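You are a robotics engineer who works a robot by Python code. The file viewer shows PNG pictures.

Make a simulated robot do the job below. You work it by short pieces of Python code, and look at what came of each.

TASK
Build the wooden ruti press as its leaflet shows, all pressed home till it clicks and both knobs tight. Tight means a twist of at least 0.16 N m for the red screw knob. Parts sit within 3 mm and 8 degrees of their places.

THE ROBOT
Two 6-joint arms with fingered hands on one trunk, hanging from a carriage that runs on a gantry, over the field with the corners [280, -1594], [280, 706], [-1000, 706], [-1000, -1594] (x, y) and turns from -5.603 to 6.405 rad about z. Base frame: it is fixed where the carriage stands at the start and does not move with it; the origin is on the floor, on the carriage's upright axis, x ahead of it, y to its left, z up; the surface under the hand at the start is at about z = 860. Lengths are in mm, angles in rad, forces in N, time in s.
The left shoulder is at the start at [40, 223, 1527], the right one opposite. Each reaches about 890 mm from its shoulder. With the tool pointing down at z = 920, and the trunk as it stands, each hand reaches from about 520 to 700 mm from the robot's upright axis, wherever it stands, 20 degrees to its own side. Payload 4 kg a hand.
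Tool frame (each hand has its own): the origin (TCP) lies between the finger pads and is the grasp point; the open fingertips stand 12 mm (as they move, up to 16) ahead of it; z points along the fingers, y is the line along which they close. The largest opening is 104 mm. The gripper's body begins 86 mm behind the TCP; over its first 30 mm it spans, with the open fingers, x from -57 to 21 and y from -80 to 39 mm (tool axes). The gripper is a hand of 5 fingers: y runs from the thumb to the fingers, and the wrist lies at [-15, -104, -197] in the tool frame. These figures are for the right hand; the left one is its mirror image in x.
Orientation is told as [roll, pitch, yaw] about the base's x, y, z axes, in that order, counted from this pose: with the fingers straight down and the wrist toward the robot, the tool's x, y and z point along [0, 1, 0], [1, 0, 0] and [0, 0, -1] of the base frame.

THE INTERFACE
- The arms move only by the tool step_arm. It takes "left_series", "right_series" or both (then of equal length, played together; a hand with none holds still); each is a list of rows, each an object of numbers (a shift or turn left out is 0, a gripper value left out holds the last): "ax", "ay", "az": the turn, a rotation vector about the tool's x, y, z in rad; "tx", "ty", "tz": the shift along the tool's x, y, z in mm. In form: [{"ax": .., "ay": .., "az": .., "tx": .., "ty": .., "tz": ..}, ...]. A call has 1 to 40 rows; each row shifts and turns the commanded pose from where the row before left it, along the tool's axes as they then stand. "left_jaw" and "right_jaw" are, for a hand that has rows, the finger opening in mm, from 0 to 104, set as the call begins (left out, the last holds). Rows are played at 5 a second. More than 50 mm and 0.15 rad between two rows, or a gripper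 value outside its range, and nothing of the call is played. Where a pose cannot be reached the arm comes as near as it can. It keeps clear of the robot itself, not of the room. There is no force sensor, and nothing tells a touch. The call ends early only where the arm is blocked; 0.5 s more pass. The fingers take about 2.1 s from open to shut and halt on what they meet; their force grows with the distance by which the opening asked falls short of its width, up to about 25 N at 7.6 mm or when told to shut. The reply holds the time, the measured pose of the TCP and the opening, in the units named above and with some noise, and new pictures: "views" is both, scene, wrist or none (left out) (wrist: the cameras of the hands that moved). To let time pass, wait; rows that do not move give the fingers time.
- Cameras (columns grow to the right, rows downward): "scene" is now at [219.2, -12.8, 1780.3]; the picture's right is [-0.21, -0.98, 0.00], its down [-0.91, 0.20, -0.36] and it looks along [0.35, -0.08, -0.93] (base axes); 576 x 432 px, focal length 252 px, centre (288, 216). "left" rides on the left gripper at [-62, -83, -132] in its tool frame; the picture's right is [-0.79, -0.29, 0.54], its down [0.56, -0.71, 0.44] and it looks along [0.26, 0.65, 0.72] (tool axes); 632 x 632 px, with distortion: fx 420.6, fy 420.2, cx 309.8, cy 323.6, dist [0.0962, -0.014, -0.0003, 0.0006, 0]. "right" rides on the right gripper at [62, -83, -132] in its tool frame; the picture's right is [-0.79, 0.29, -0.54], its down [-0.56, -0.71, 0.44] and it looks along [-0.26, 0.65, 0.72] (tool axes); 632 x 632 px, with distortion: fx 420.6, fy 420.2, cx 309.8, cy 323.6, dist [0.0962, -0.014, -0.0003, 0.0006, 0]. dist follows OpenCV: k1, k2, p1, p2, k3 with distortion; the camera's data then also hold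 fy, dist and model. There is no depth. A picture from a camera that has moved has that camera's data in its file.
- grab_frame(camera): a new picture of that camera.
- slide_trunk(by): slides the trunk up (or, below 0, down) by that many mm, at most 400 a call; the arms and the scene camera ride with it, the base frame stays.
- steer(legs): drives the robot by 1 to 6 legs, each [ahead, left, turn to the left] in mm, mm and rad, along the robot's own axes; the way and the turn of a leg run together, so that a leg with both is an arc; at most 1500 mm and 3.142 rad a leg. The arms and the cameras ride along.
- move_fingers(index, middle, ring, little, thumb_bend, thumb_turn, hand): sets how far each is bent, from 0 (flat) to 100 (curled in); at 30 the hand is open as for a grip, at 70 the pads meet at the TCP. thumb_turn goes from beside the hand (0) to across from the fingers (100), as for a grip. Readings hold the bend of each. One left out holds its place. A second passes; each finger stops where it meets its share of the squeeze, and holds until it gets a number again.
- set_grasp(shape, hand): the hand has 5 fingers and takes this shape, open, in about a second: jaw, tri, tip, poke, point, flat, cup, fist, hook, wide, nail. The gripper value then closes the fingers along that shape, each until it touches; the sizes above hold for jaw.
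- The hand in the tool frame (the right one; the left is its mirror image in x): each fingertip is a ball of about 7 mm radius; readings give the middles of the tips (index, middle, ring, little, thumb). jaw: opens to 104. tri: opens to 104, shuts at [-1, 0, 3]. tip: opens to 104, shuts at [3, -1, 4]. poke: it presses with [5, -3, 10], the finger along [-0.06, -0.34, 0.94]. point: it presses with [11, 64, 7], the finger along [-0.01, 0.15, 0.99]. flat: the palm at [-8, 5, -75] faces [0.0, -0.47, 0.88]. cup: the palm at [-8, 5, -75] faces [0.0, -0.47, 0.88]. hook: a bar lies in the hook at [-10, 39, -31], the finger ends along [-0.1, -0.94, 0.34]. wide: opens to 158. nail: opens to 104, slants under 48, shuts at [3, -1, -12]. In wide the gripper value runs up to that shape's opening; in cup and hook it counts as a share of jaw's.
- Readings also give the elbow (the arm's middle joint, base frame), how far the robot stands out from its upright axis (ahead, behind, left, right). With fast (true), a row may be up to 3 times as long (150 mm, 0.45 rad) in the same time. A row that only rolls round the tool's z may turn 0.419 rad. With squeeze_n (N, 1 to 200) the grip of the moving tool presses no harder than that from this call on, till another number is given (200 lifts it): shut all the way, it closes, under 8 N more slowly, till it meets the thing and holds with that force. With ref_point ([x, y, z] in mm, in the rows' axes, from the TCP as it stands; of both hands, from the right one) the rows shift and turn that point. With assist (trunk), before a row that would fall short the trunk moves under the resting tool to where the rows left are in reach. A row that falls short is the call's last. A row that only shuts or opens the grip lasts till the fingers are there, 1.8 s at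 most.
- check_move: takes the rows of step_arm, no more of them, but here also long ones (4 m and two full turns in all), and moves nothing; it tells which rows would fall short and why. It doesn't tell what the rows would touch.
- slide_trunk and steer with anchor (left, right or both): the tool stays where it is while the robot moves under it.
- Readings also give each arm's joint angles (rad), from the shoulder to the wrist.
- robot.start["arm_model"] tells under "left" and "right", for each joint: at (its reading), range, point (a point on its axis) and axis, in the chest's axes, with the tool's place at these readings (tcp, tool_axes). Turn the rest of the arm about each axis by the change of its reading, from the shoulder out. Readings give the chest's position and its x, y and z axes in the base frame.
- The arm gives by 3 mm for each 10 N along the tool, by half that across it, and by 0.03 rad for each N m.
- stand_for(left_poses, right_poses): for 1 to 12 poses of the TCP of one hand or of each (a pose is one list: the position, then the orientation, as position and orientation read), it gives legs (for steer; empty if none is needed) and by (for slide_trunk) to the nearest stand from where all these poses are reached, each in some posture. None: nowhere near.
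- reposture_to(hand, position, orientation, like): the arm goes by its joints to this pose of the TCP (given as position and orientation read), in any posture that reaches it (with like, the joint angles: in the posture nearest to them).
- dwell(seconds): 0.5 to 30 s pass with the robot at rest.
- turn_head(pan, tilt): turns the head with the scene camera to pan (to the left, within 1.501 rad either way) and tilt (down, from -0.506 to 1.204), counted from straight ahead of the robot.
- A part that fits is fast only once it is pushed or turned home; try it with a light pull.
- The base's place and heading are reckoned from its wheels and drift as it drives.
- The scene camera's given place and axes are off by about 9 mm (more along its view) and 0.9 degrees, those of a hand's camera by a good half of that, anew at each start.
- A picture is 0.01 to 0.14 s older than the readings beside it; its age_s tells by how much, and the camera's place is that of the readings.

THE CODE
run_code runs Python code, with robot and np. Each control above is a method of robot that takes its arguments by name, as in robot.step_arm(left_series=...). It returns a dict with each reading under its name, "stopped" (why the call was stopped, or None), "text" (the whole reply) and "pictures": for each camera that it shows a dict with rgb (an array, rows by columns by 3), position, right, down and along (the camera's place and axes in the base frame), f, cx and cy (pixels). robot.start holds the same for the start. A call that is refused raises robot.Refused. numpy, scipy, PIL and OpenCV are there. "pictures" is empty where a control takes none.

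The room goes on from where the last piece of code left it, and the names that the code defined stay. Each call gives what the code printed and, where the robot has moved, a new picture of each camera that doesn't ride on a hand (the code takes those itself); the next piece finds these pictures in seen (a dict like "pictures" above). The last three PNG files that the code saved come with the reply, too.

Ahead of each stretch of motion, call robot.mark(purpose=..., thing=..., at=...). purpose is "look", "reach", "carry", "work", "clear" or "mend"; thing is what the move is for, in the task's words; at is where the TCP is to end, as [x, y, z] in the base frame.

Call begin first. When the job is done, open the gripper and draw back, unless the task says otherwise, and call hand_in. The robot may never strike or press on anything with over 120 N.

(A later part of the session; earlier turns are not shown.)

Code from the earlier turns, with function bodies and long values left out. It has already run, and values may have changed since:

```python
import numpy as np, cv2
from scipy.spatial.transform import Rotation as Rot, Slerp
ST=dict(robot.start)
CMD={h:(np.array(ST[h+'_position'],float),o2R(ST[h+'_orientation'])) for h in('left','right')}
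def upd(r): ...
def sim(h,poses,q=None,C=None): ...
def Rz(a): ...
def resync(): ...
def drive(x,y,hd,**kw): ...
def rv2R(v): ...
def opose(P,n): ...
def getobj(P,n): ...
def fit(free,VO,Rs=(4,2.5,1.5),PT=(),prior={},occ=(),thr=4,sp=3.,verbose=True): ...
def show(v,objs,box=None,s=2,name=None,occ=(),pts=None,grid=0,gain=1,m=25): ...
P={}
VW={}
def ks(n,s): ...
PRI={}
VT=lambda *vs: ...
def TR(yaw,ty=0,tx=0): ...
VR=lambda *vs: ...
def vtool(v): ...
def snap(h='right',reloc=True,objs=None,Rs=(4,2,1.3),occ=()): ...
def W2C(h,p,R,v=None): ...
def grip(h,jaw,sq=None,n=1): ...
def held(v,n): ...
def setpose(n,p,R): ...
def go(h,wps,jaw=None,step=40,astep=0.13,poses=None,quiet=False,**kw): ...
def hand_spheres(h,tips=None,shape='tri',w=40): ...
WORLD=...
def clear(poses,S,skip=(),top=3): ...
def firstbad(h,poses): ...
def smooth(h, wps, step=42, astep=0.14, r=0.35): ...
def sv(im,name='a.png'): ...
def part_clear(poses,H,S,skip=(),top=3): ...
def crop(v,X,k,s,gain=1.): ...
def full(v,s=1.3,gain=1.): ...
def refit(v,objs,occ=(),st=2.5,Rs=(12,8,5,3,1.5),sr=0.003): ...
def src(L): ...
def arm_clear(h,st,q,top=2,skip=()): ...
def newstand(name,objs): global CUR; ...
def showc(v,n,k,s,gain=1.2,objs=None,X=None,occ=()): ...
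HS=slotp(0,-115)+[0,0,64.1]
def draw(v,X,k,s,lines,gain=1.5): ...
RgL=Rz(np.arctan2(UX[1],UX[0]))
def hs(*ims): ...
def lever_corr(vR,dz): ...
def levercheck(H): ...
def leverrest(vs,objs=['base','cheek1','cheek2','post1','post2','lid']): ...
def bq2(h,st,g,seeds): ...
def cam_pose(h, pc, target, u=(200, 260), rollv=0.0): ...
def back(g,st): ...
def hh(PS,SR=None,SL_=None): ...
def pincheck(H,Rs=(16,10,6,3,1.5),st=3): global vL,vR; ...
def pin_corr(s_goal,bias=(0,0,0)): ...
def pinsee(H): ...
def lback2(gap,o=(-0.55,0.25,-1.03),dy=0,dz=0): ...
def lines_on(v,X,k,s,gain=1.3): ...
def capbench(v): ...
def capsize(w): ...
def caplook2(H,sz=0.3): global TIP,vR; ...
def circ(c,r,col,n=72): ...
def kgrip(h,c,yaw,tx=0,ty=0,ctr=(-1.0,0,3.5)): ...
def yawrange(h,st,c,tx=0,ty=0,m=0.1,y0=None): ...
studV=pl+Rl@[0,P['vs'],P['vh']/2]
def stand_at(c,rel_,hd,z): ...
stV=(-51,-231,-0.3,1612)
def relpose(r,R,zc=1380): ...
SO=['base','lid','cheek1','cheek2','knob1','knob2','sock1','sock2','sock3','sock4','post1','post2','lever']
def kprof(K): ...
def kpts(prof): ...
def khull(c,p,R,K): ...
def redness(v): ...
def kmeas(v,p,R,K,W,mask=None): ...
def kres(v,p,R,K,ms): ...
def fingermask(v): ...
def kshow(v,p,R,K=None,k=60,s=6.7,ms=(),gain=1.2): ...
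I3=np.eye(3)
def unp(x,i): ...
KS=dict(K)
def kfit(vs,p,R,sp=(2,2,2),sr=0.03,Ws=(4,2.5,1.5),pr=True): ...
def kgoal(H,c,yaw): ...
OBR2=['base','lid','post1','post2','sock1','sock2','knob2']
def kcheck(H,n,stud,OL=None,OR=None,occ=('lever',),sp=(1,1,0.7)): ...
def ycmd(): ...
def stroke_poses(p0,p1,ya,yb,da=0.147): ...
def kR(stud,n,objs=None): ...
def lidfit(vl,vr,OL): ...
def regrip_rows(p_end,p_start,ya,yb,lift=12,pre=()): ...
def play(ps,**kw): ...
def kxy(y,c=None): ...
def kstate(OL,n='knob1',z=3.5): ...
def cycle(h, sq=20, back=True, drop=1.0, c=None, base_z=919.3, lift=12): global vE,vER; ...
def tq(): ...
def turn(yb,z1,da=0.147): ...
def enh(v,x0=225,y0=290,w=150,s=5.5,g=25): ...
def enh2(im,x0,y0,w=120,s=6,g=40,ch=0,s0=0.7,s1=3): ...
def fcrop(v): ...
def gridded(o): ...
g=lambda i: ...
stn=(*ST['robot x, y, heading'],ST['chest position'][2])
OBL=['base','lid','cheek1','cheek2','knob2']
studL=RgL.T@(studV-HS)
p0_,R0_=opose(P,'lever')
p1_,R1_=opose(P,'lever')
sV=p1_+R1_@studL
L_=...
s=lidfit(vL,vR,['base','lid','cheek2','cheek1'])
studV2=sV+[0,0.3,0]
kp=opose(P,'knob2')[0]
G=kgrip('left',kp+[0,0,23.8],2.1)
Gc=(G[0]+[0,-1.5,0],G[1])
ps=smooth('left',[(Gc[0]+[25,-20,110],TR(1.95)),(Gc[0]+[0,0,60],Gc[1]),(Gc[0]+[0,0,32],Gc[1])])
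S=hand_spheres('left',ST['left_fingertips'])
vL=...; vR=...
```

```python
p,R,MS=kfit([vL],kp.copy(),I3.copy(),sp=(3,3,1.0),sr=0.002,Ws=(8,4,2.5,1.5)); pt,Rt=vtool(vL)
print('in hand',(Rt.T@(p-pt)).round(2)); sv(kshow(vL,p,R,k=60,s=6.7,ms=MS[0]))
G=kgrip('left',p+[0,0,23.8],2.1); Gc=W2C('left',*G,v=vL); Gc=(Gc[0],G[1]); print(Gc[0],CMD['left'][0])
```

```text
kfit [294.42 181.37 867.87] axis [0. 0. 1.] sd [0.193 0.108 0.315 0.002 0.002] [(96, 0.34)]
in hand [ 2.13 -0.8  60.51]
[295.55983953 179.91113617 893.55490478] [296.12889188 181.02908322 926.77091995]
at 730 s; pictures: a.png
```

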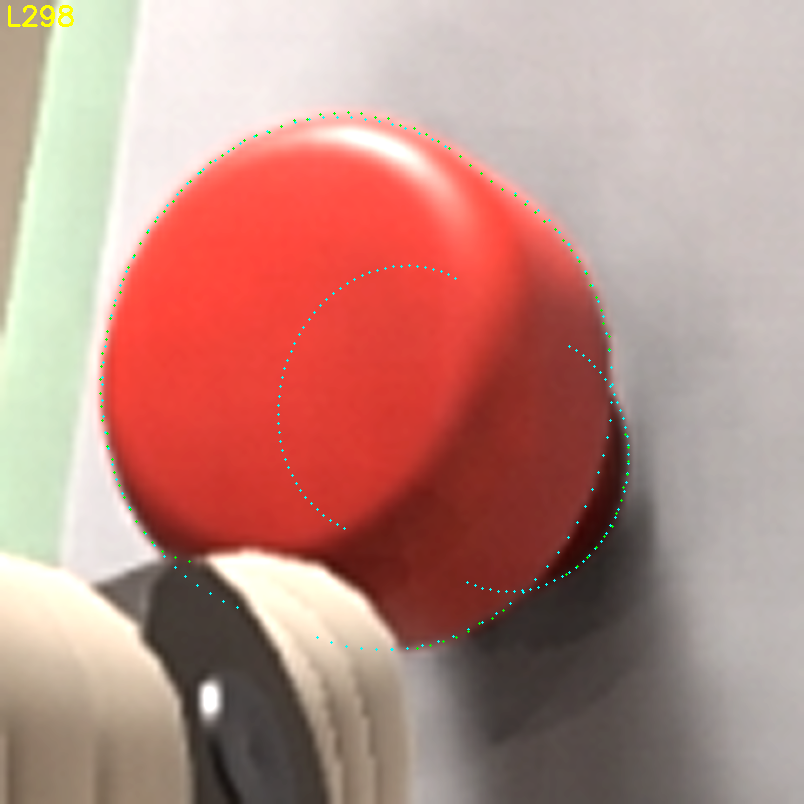

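```python
setpose('knob2',p,I3)
Gc=(Gc[0]+[-0.6,-0.35,0],Gc[1])
go('left',None,poses=[(Gc[0]+[0,0,14],Gc[1]),(Gc[0]+[0,0,4],Gc[1]),Gc])
grip('left',0,20)
vL=snap('left',reloc=False)
p,R,MS=kfit([vL],p.copy(),I3.copy(),sp=(2,2,1.0),sr=0.02,Ws=(6,4,2.5,1.5)); setpose('knob2',p,R); H=held(vL,'knob2'); print(H[0].round(2),H[1][:,2].round(3))
sv(kshow(vL,p,R,k=75,s=5.4,ms=MS[0]))
```

```text
left pos [296.6 181.3 894.1] ori [ 0.003 -0.001  2.096] d [1.6 1.7 0.5] da [-0.001  0.003 -0.004] w 43.1 t 731.0 chest [-48.3, -231.1, 1611.5]
grip None 21.9 [[-6.4, 16.4, 5.1], [10.2, 17.9, 3.9], [0.0, -22.0, 3.2]] t 732.3
L300 tool [296.25 182.64 894.59] true-cmd [1.29 3.08 1.03] [ 0.0025  0.0009 -0.0018] tips [[-6.4, 16.4, 5.1], [10.2, 17.9, 3.9], [0.0, -22.0, 3.2]]
kfit [295.86 179.55 867.47] axis [0.009 0.008 1.   ] sd [0.303 0.239 0.522 0.01  0.007] [(74, 0.35)]
[ 1.91 -2.55 27.11] [-0.012  0.005 -1.   ]
at 732 s; pictures: scene, a.png
```

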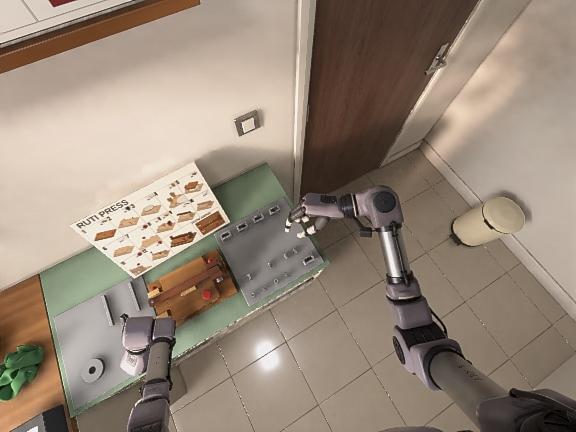

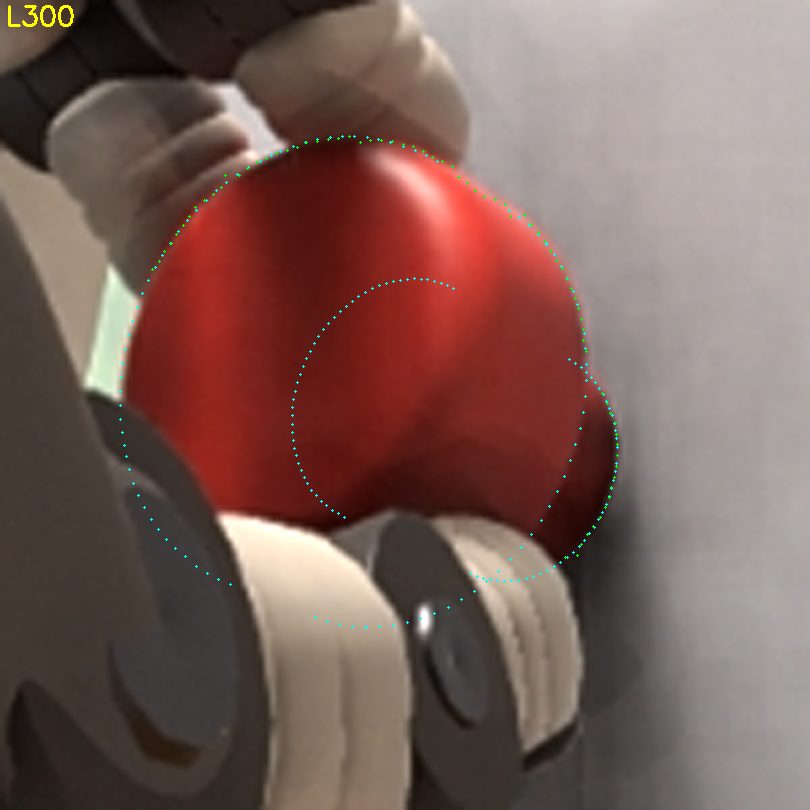

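```python
print(yawrange('left',stn,studV2+[0,0,26]),yawrange('left',stn,studV+[0,0,26]))
Y0,Y1=2.5,-2.65
robot.mark(purpose='carry',thing='red knob for the lever',at=[426,74,995])
Gv=kgoal(H,studV2+[0,0,12+5],Y0); Gv=(Gv[0],TR(Y0)); p_,R_=CMD['left']
ps=smooth('left',[(p_+[0,0,45],R_),(np.r_[p_[:2]+[25,-20],1015],TR(2.25)),(Gv[0]+[-15,12,22],TR(Y0)),(Gv[0]+[0,0,12],TR(Y0)),Gv],step=36)
S=hand_spheres('left',ST['left_fingertips']); Sk=np.array([(0,0,8,9,20),(0,0,24,17,21)],float)
print(len(ps),clear(ps,S,skip=('knob2',)),part_clear(ps[1:],H,Sk,skip=('knob2',)),sim('left',ps),firstbad('left',ps))
if firstbad('left',ps)[0] is None and clear(ps,S,skip=('knob2',))[0][0]>6:
    go('left',None,poses=ps)
    vL=snap('left',reloc=False); vR=snap('right',reloc=False)
    sv(hs(full(vL,1.4),crop(vR,studV2+[0,0,20],60,7.37,1.0)))
```

```text
(5.55, (-2.85, 2.7)) (5.55, (-2.85, 2.7))
8 [(24.3, 'lever', 10, 7), (46.7, 'env3', 10, 0), (58.0, 'base', 14, 0)] [(3.7, 'lever', 20, 6), (59.8, 'lid', 20, 6), (62.7, 'cheek1', 20, 6)] {'margin': np.float64(0.03), 'err': np.float64(0.0), 'jump': np.float64(0.21), 'q': array([ 0.3 ,  0.19,  0.  ,  1.  , -0.09, -1.89,  2.69])} (None, '')
left pos [ 423.8   78.8 1007.6] ori [ 0.002 -0.002  2.5  ] d [-1.3  2.2  0.4] da [-0.     0.003  0.   ] w 18.6 t 734.4 chest [-47.7, -231.3, 1611.7]
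L301 tool [ 424.39   79.14 1007.01] true-cmd [-0.73  2.51 -0.16] [ 0.0011  0.0049 -0.0014] tips [[-7.1, 15.8, 4.3], [10.0, 15.4, 2.5], [0.6, -22.3, 3.1]]
R302 tool [ 334.15 -423.5  1226.18] true-cmd [-1.05 -0.4   0.38] [-0.0009 -0.0004 -0.0023] tips [[7.4, 19.1, 4.0], [-10.3, -3.4, -46.7], [0.2, -21.0, 3.1]]
at 734 s; pictures: scene, a.png
```

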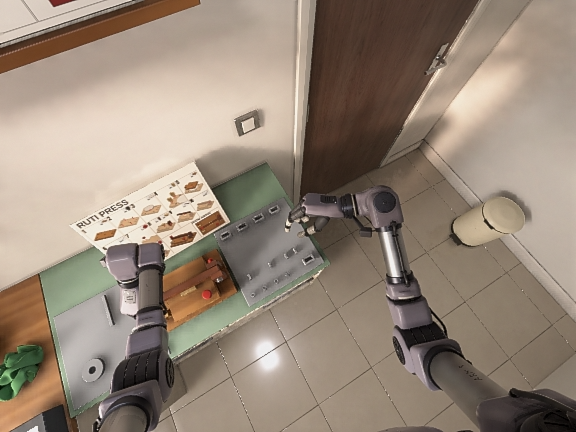

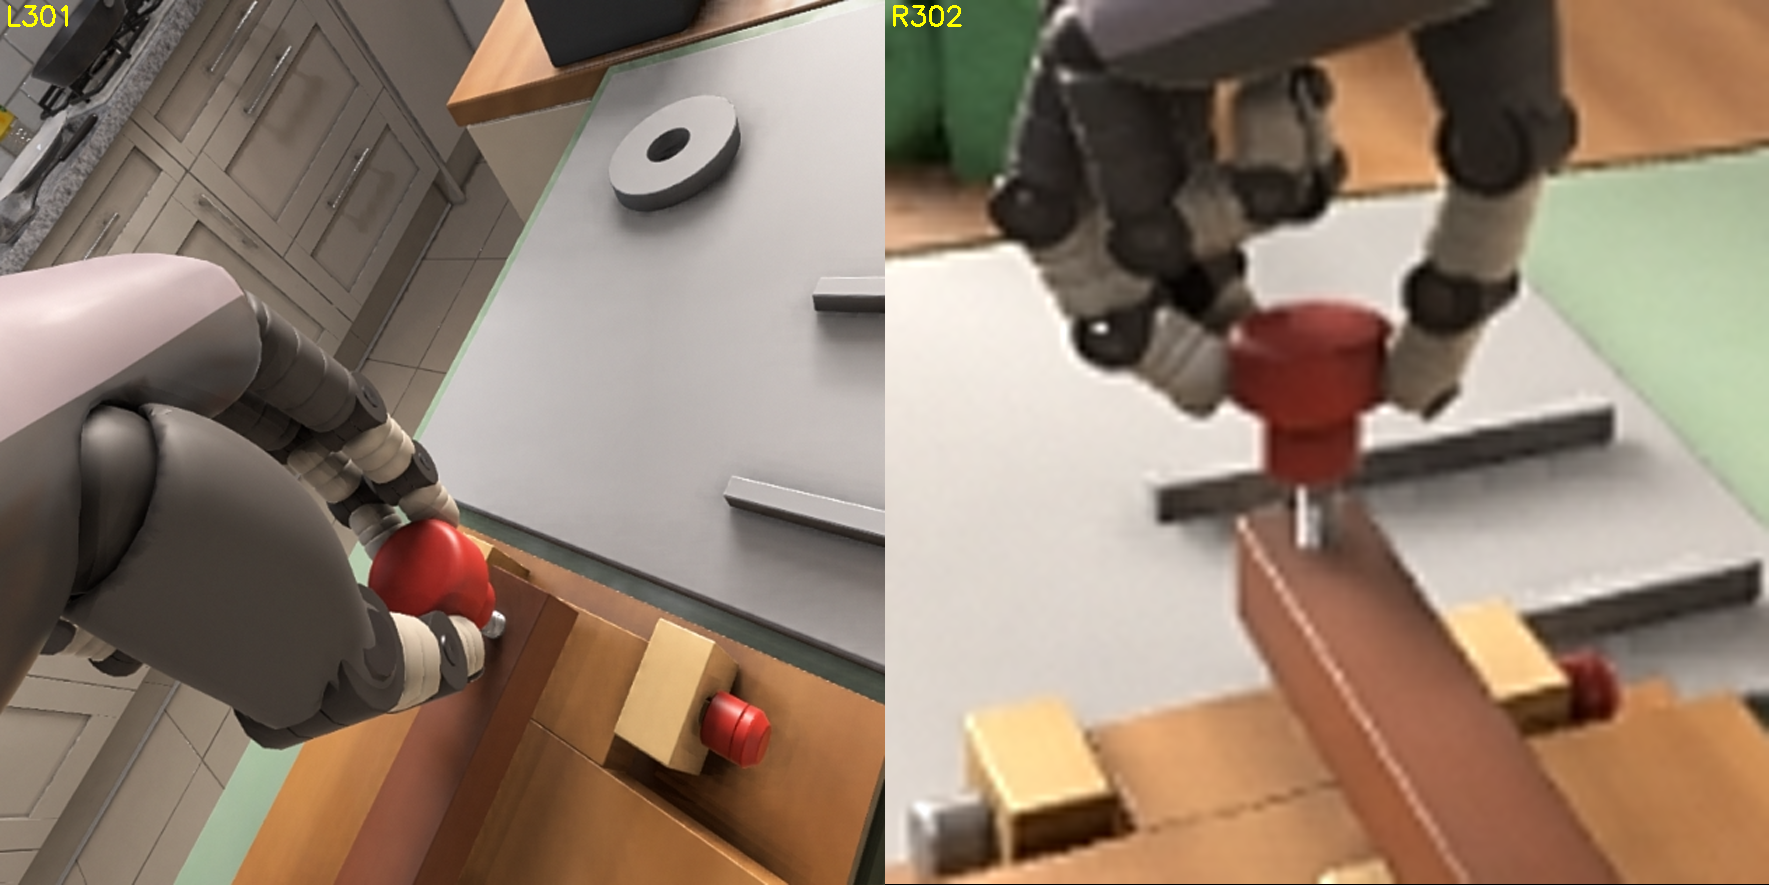

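```python
OLV=['base','lid','cheek1','lever']; ORV=['base','lid','post1','post2','cheek1','cheek2','lever']
H=kcheck(H,'knob2',studV2,OL=OLV,OR=ORV,occ=('knob1','block'),sp=(1.5,1.5,1))
```

```text
edges {'L301': (544, 0.33)} pts 
L301.t0=1.51(0.27)  L301.t1=0.02(0.26)  L301.t2=-0.18(0.20)  L301.r0=0.0020(0.0010)  L301.r1=0.0038(0.0012)  L301.r2=-0.0007(0.0009)
L301 tool [ 425.42   79.48 1007.23] true-cmd [0.31 2.85 0.06] [ 0.0031  0.0087 -0.0021] tips [[-7.1, 15.8, 4.3], [10.0, 15.4, 2.5], [0.6, -22.3, 3.1]]
edges {'R302': (1092, 0.19)} pts 
R302.t0=1.18(0.50)  R302.t1=0.12(0.38)  R302.t2=0.40(0.55)  R302.r0=0.0014(0.0009)  R302.r1=0.0004(0.0009)  R302.r2=-0.0023(0.0005)
R302 tool [ 335.54 -423.49 1226.69] true-cmd [ 0.34 -0.39  0.89] [ 0.0005  0.0001 -0.0047] tips [[7.4, 19.1, 4.0], [-10.3, -3.4, -46.7], [0.2, -21.0, 3.1]]
kfit [425.    75.89 979.3 ] axis [0.021 0.03  0.999] sd [0.183 0.189 0.214 0.008 0.008] [(73, 0.23), (38, 0.62)]
knob - stud [-1.1   1.96 16.27] in hand [ 3.05 -2.07 27.92] [-0.034  0.01  -0.999]
at 734 s; pictures: a.png, b.png
```

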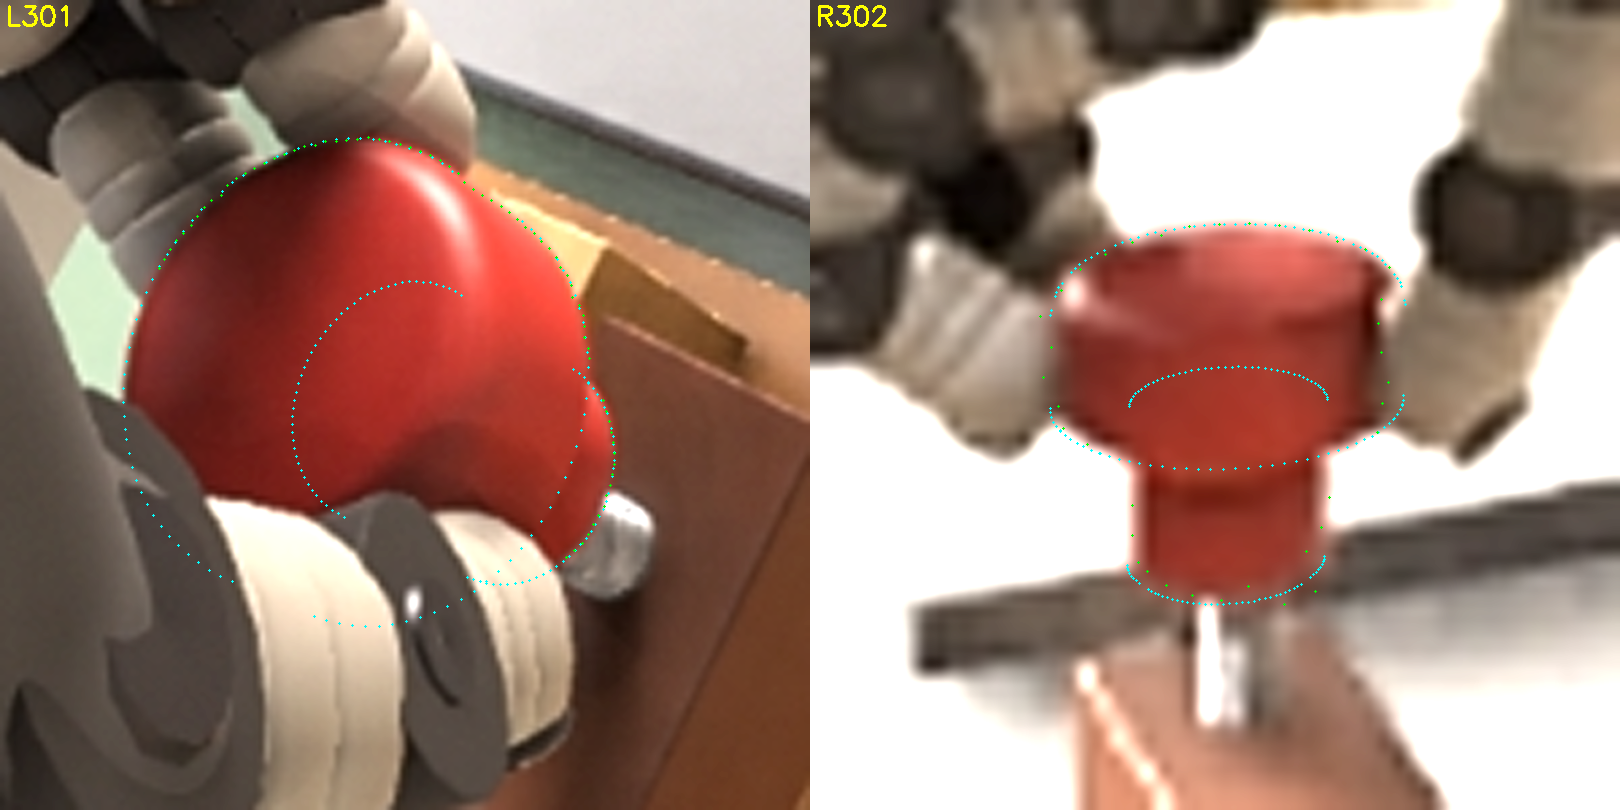

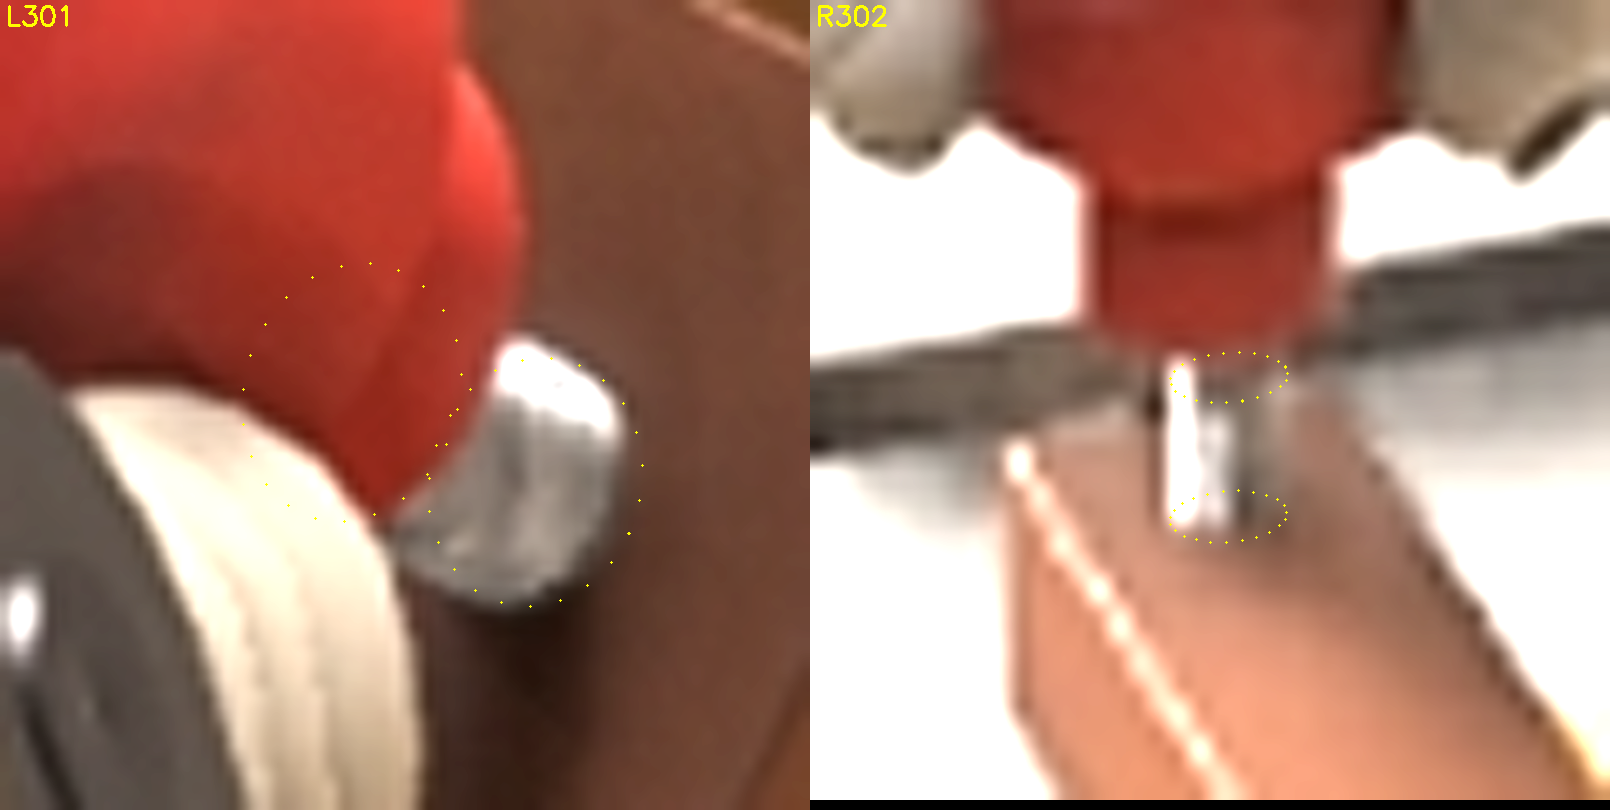

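```python
studV2=np.array([425.85,73.9,963.0])
pk,Rk=opose(P,'knob2'); dR=rv2R(0.8*np.cross(Rk[:,2],[0,0,1.]))
p_,R_=CMD['left']; pt,Rt=vtool(vL)
tgt=studV2+[0,0,13.3]
p_new=p_+(tgt+dR@(pt-pk))-pt; print(p_new-p_)
go('left',None,poses=[(p_new+[0,0,1.5],dR@R_),(p_new,dR@R_)])
vL=snap('left',reloc=False); vR=snap('right',reloc=False)
H=kcheck(H,'knob2',studV2,OL=OLV,OR=ORV,occ=('knob1','block'),sp=(1.5,1.5,1))
```

```text
[ 0.38639193 -2.660752   -2.9144916 ]
left pos [ 425.8   74.6 1002.1] ori [-0.032 -0.001  2.498] d [ 0.3  0.6 -2.2] da [ 0.002 -0.002 -0.002] w 18.3 t 735.3 chest [-47.6, -231.4, 1611.7]
L303 tool [ 424.24   75.19 1004.44] true-cmd [-1.26  1.21  0.19] [ 0.0017 -0.     -0.0001] tips [[-7.1, 15.8, 4.3], [9.7, 17.4, 4.2], [0.2, -21.5, 3.4]]
R304 tool [ 334.25 -423.8  1226.28] true-cmd [-0.95 -0.7   0.48] [-0.001  -0.0004 -0.0023] tips [[7.4, 19.1, 4.0], [-10.3, -3.4, -46.7], [0.2, -21.0, 3.1]]
edges {'L303': (552, 0.35)} pts 
L303.t0=2.51(0.26)  L303.t1=0.92(0.28)  L303.t2=-0.76(0.16)  L303.r0=0.0004(0.0011)  L303.r1=0.0038(0.0011)  L303.r2=-0.0017(0.0010)
L303 tool [ 426.27   76.33 1004.08] true-cmd [ 0.77  2.35 -0.18] [ 0.0021  0.0038 -0.0017] tips [[-7.1, 15.8, 4.3], [9.7, 17.4, 4.2], [0.2, -21.5, 3.4]]
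edges {'R304': (1086, 0.19)} pts 
R304.t0=1.03(0.50)  R304.t1=0.38(0.38)  R304.t2=0.30(0.55)  R304.r0=0.0014(0.0009)  R304.r1=0.0006(0.0010)  R304.r2=-0.0023(0.0005)
R304 tool [ 335.46 -423.52 1226.66] true-cmd [ 0.26 -0.42  0.86] [ 0.0004  0.0002 -0.0045] tips [[7.4, 19.1, 4.0], [-10.3, -3.4, -46.7], [0.2, -21.0, 3.1]]
kfit [426.26  73.83 975.75] axis [-0.008  0.012  1.   ] sd [0.206 0.202 0.23  0.008 0.008] [(74, 0.26), (37, 0.71)]
knob - stud [ 0.41 -0.07 12.75] in hand [ 2.81 -1.65 28.25] [-0.034  0.019 -0.999]
at 735 s; pictures: scene, a.png, b.png
```

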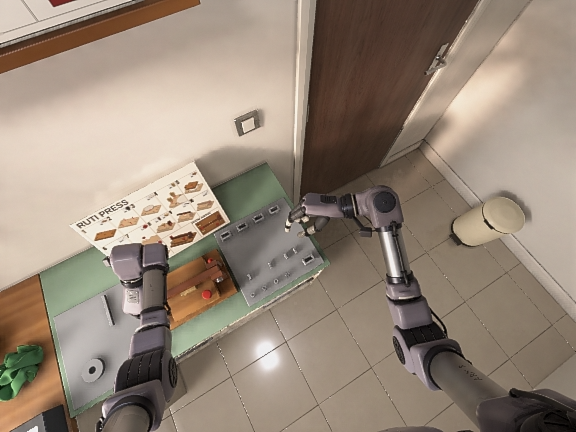

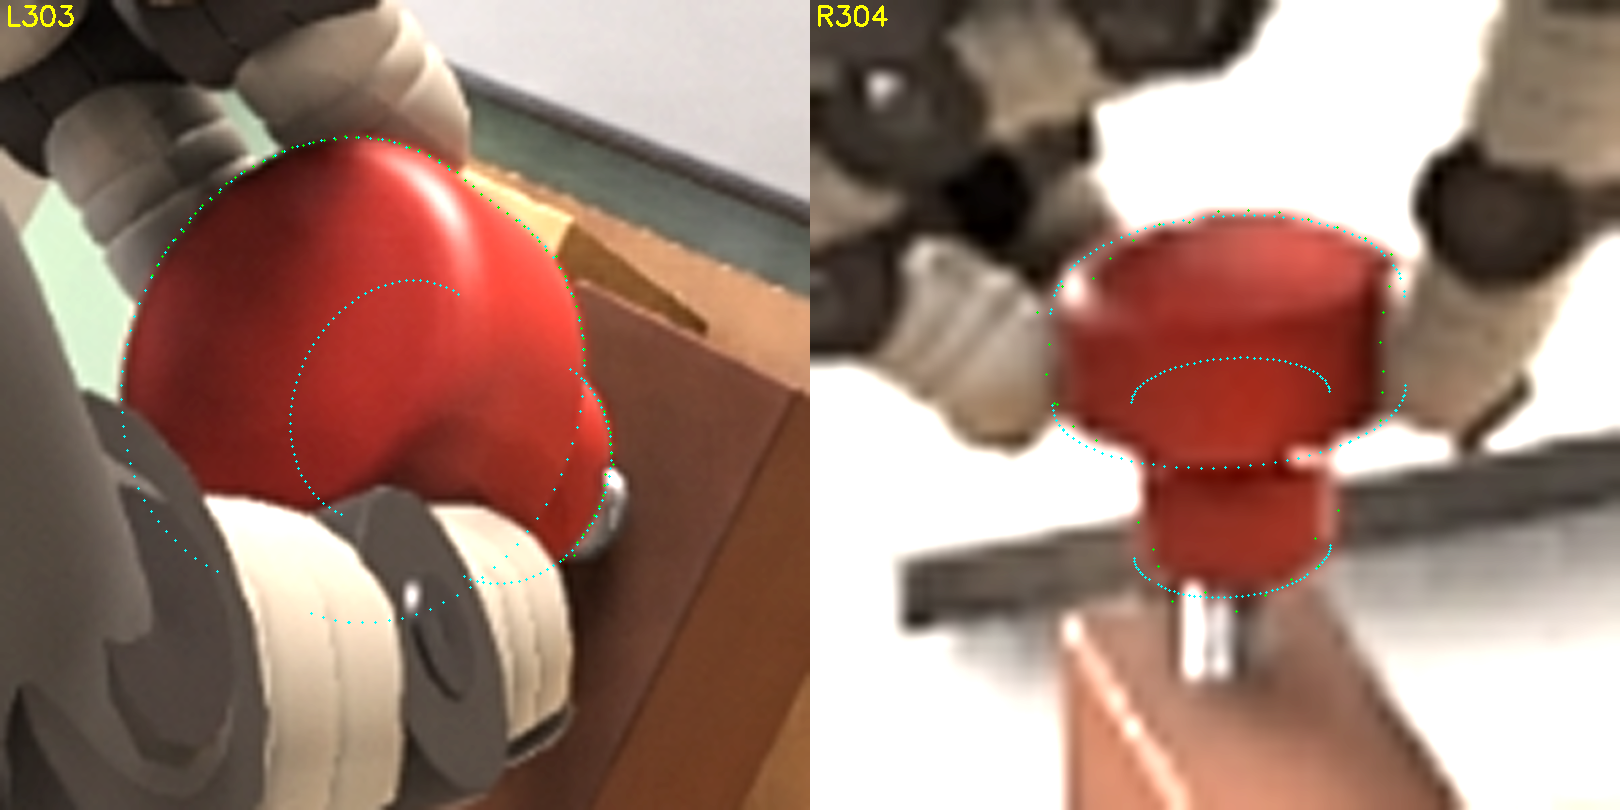

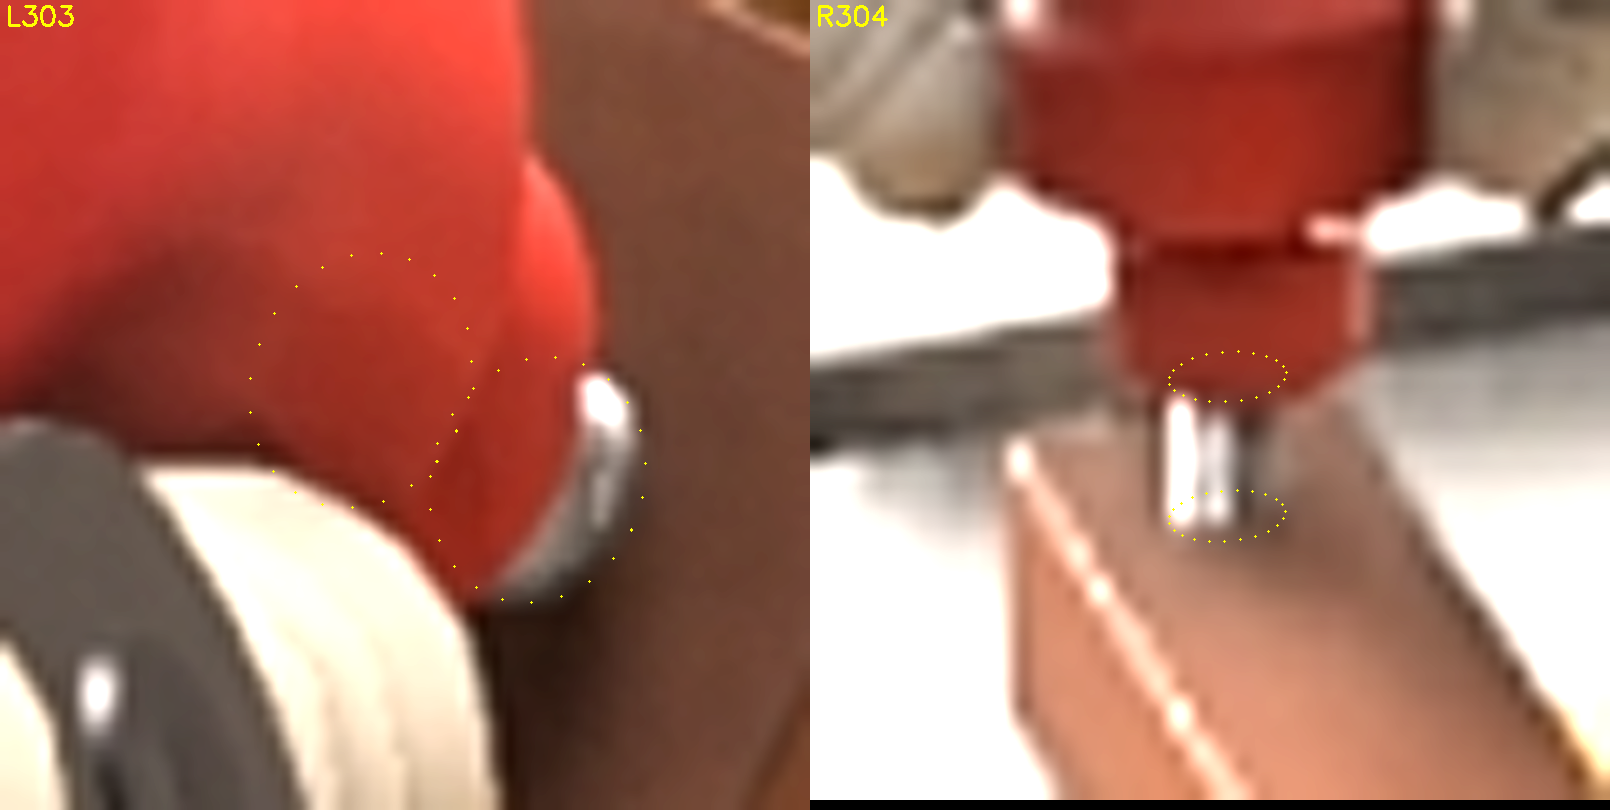

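```python
p_,R_=CMD['left']
go('left',None,poses=[(p_+[-0.7,0,-z],R_) for z in(0.5,2,4,6,8,9.2)])
vL=snap('left',reloc=False); vR=snap('right',reloc=False)
def levfit(OL=['base','lid','cheek1']):
    ORR=['base','lid','post1','post2','cheek1','cheek2']
    fit(ks('lever','x a')+VT(vL)+VR(vL)+VT(vR)+VR(vR),{vL:OL+['lever'],vR:ORR+['lever']},Rs=(8,5,3,1.5),sp=2,prior=dict(PRI,**{k:(0,1.8) for k in VT(vL)},**{k:(0,0.003) for k in VR(vL)},**{'lever.x':(419.8,1),'lever.a':(P['lever.a'],0.02)}),occ=['knob1','knob2','block'],verbose=False)
    p,R=opose(P,'lever'); return p+R@studL+[-0.2,0.3,0]
def kstate2(z,OL=['base','lid','cheek1'],show_=True):
    p,R=opose(P,'lever'); setpose('knob2',p+R@studL+[0,0,z],I3); s=levfit(OL)
    p,R,MS=kfit([vL,vR],s+[0,0,z],I3,sp=(0.3,0.3,2),sr=0.003,Ws=(6,3,1.5),pr=False); setpose('knob2',p,R); pt,Rt=vtool(vL)
    print('stud',s.round(2),'lever x,a',round(P['lever.x'],2),round(P['lever.a'],4),'knob-stud',(p-s).round(2),'tool',pt.round(2),'true-cmd',(pt-VW[vL]['cmd'][0]).round(2),'in hand',(Rt.T@(p-pt)).round(2),[round(float(kres(v,p,R,KS,m).std()),2) for v,m in zip((vL,vR),MS)])
    sv(hs(kshow(vL,p,R,k=75,s=5.4,ms=MS[0]),kshow(vR,p,R,k=27,s=15,ms=MS[1],gain=1.1))); return p-s,s
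d,s=kstate2(4.4)
```

```text
left pos [424.7  75.7 994.5] ori [-0.032 -0.001  2.498] d [-0.1  1.7 -0.6] da [ 0.002 -0.002 -0.002] w 18.3 t 737.4 chest [-47.6, -231.3, 1611.7]
L305 tool [425.67  76.32 994.71] true-cmd [ 0.87  2.35 -0.35] [ 0.0049 -0.0025 -0.0021] tips [[-7.1, 15.8, 4.3], [9.7, 17.4, 4.2], [0.2, -21.5, 3.4]]
R306 tool [ 334.46 -423.46 1226.23] true-cmd [-0.74 -0.36  0.43] [-0.0006 -0.0006 -0.0022] tips [[7.4, 19.1, 4.0], [-10.3, -3.4, -46.7], [0.2, -21.0, 3.1]]
stud [425.66  73.95 963.03] lever x,a 419.77 -0.0281 knob-stud [-0.    0.22  4.3 ] tool [425.75  76.32 995.41] true-cmd [0.95 2.35 0.35] in hand [ 2.68 -1.46 28.  ] [0.27, 0.74]
at 738 s; pictures: scene, a.png
```

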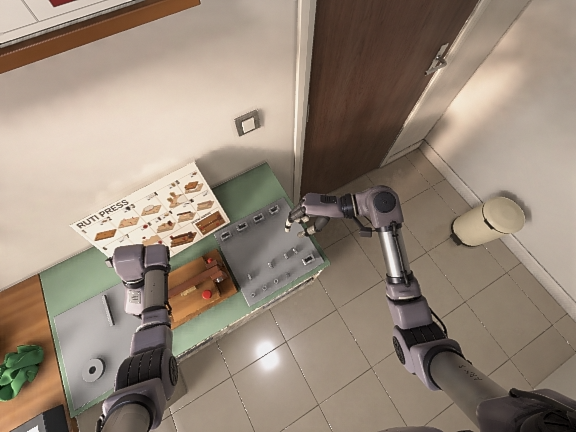

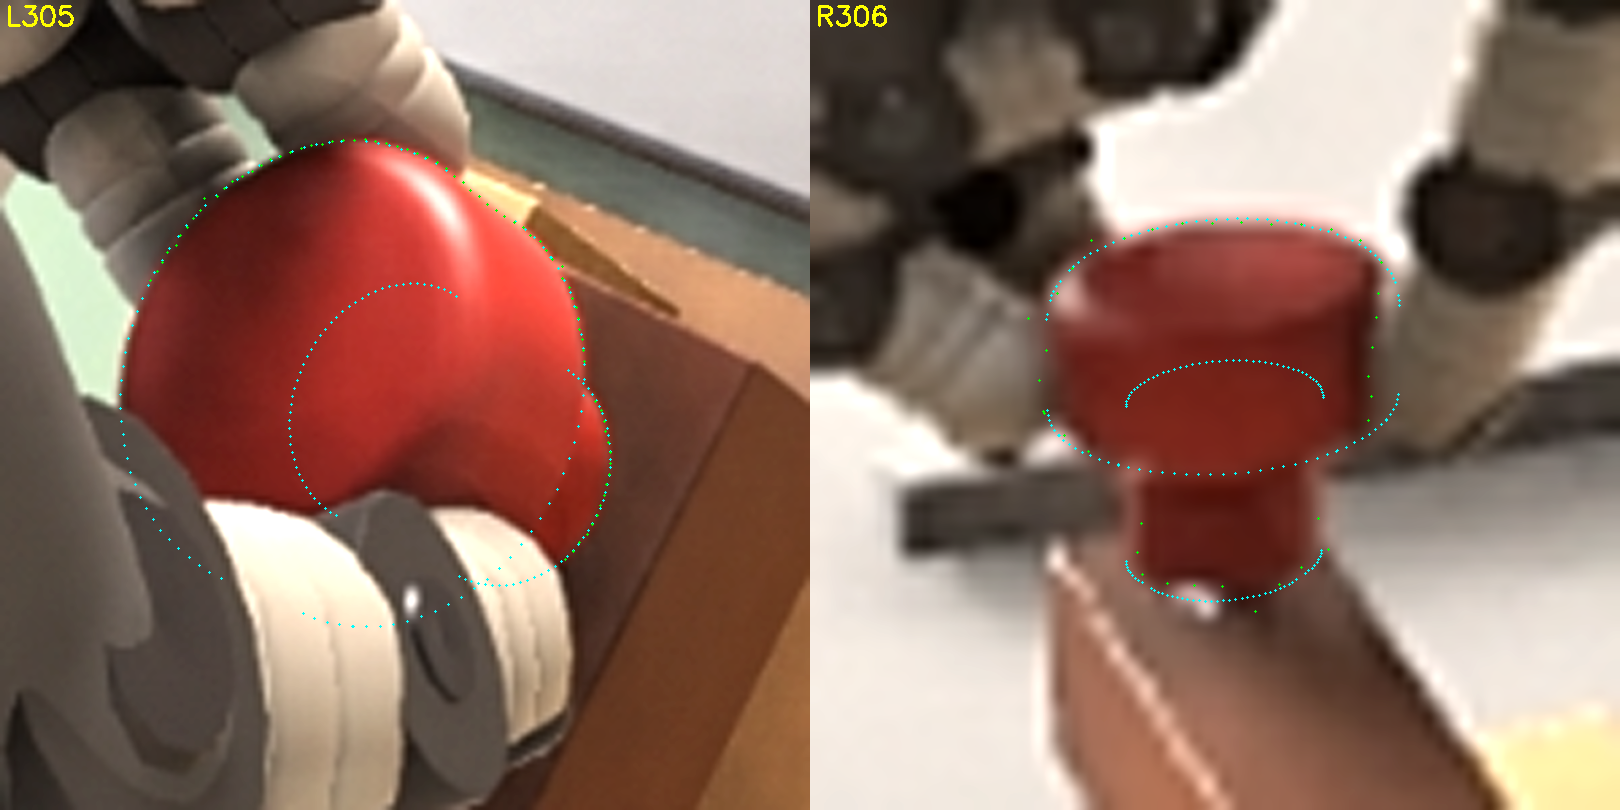

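```python
robot.mark(purpose='work',thing='red knob for the lever',at=[420,73,991])
cV=np.array([420.2,73.8,963.0])
def offs(y): return np.array([0.9,np.interp(y,[-2.65,-0.3,2.5],[0.8,2.0,2.35]),0.3])
pt,Rt=vtool(vL); pk=opose(P,'knob2')[0]; p_,R_=CMD['left']; r0=pt-pk; ya=ycmd(); print(ya,r0)
n=36; ps=[]
for i in range(1,n+1):
    u=i/n; a=(Y1-ya)*u; c=pk+(np.r_[cV[:2],pk[2]]-pk)*min(1,i/9)
    ps.append((c+Rz(a)@r0-offs(ya+a)+[0,0,-0.8*min(1,i/4)-1.0*u],Rz(a)@R_))
print(ps[0][0]-p_,sim('left',ps),firstbad('left',ps),clear(ps,hand_spheres('left',ST['left_fingertips']),skip=('knob2',)))
print([arm_clear('left',stn,sim('left',ps[:k])['q'])[0][0] for k in(1,9,18,27,36)])
```

```text
2.500017121156304 [ 0.08914368  2.15145877 28.08408081]
[-0.25201018 -0.06255242 -0.17482739] {'margin': np.float64(0.16), 'err': np.float64(0.1), 'jump': np.float64(0.23), 'q': array([ 0.39,  0.37,  0.  ,  0.84,  0.66, -1.84, -2.6 ])} (None, '') [(9.5, 'lever', 10, 11), (60.7, 'cheek2', 10, 35), (61.1, 'cheek1', 11, 20)]
[(173.5, 'knob2', 31, 0), (173.9, 'knob2', 31, 0), (175.1, 'knob2', 31, 0), (172.0, 'knob2', 31, 0), (168.6, 'knob2', 31, 0)]
at 738 s; pictures: scene
```

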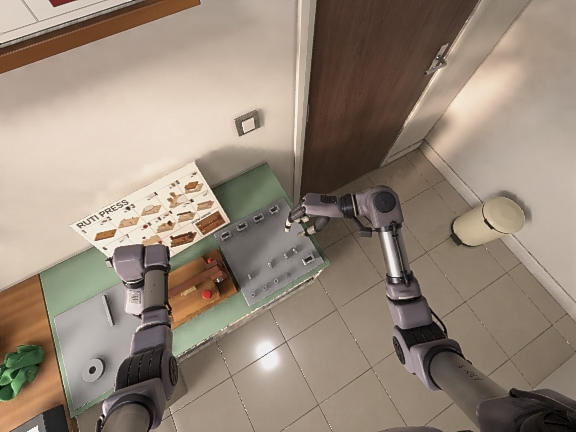

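```python
print(WORLD); cl=clear(ps,hand_spheres('left',ST['left_fingertips']),skip=('knob2',),top=14); print(cl)
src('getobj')
print([q for q in getobj(P,'leaf')] if 'leaf' in WORLD else '')
```

```text
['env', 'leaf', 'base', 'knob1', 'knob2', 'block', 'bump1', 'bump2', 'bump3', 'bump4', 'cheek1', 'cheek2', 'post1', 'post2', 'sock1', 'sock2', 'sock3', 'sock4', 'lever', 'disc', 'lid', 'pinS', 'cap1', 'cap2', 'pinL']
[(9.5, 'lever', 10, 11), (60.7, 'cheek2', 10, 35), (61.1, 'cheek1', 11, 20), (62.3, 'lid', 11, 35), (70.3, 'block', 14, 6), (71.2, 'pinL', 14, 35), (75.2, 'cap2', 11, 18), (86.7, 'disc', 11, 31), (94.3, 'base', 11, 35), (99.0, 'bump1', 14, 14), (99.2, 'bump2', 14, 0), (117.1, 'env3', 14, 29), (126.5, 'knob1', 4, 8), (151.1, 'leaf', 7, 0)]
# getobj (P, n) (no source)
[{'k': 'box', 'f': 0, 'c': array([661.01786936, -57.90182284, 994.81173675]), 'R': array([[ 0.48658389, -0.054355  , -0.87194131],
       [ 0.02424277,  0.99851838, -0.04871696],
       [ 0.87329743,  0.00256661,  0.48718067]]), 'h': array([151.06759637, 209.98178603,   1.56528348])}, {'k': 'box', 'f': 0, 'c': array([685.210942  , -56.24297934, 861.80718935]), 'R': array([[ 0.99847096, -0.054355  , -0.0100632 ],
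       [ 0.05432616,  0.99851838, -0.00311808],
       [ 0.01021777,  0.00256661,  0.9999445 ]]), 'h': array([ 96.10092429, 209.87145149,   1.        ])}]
at 738 s; pictures: none, as the robot has not moved
```

```python
go('left',None,poses=ps); tq()
vL=snap('left',reloc=False); vR=snap('right',reloc=False)
P['lever.a']=-0.004
d,s=kstate2(3.4,OL=['base','lid','cheek2'])
```

```text
left pos [415.7  74.9 993.7] ori [-0.021 -0.008 -2.649] d [-1.7  0.9  0.4] da [-0.011  0.002  0.001] w 18.2 t 745.1 chest [-47.6, -231.3, 1611.7]
yaw -2.65 lag [-0.0105  0.0021  0.001 ] d [-1.7  0.9  0.4] tips [[-7.1, 15.8, 4.3], [8.8, 16.8, 3.0], [0.2, -21.5, 3.4]] w 18.2
L307 tool [416.25  75.2  995.55] true-cmd [-1.14  1.2   2.25] [-0.0103  0.0015  0.0014] tips [[-7.1, 15.8, 4.3], [8.8, 16.8, 3.0], [0.2, -21.5, 3.4]]
R308 tool [ 334.35 -423.57 1226.31] true-cmd [-0.85 -0.47  0.51] [-0.0008 -0.0005 -0.0022] tips [[7.4, 19.1, 4.0], [-10.3, -3.4, -46.7], [0.2, -21.0, 3.1]]
stud [419.11  74.03 963.03] lever x,a 419.61 0.0007 knob-stud [ 0.05 -0.19  3.34] tool [416.56  74.94 994.83] true-cmd [-0.83  0.95  1.52] in hand [ 2.84 -2.01 28.38] [0.41, 0.69]
at 745 s; pictures: scene, a.png
```

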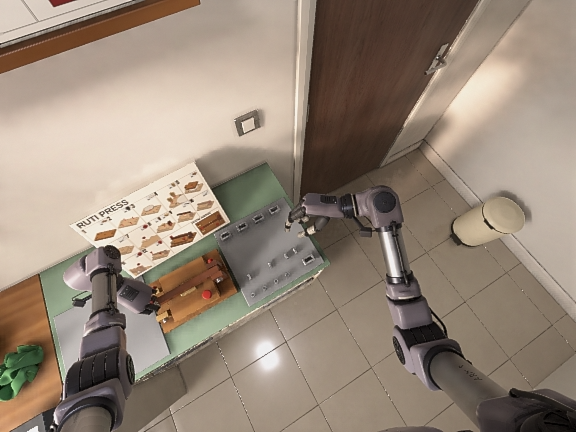

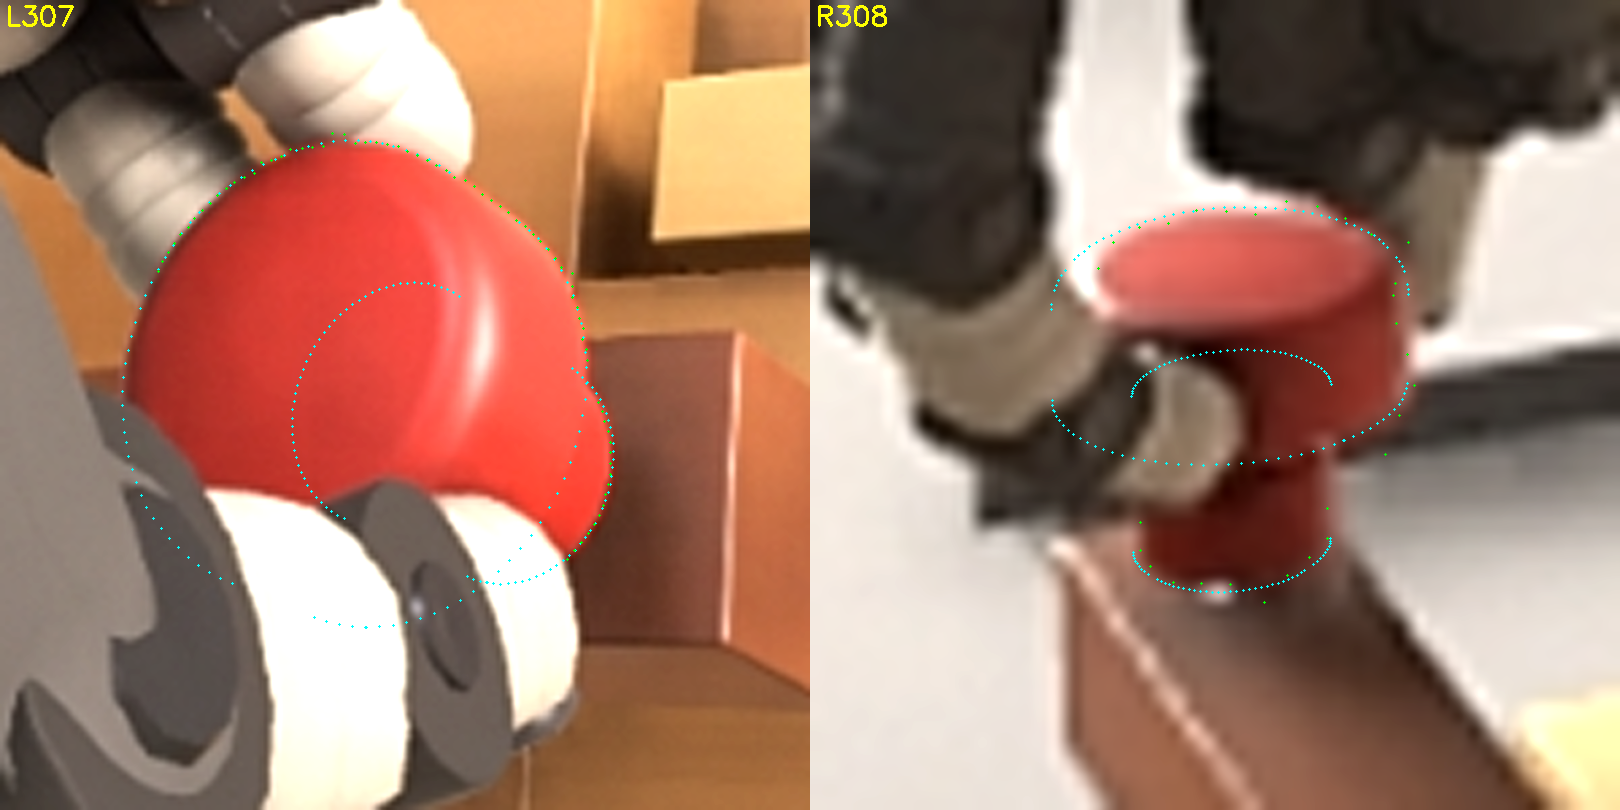

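```python
def back2(pc,ya=None,jaw=44):
    ya=Y1 if ya is None else ya; p_,R_=CMD['left']; n=int(np.ceil(abs(Y0-ya)/0.37))
    ps=[(p_,R_),((p_+pc)/2,TR(ya)),(pc,TR(ya))]+[(pc,TR(ya+(Y0-ya)*k/n)) for k in range(1,n+1)]
    play(ps,left_jaw=jaw)
back2(np.array([418.7,71.8,992.8]))
vL=snap('left',reloc=False); vR=snap('right',reloc=False)
d,s=kstate2(3.3)
```

```text
left pos [417.3  71.1 993. ] ori [0.003 0.001 2.499] d [-1.4 -0.7  0.2] da [-0.003  0.001 -0.001] w 45.4 t 750.0 chest [-47.7, -231.4, 1611.7]
L309 tool [416.13  71.99 993.34] true-cmd [-2.57  0.19  0.54] [-0.0026  0.0024  0.0001] tips [[-7.9, 29.0, 3.6], [10.3, 30.1, 4.1], [-0.3, -30.5, 3.4]]
R310 tool [ 334.08 -423.72 1226.19] true-cmd [-1.12 -0.62  0.39] [-0.0009 -0.0004 -0.0026] tips [[7.4, 19.1, 4.0], [-10.3, -3.4, -46.7], [0.2, -21.0, 3.1]]
stud [419.27  74.03 963.03] lever x,a 419.38 -0.0011 knob-stud [ 0.5  -0.45  4.14] tool [418.28  72.56 993.75] true-cmd [-0.42  0.76  0.95] in hand [-1.86 -0.63 26.57] [0.31, 0.42]
at 750 s; pictures: scene, a.png
```

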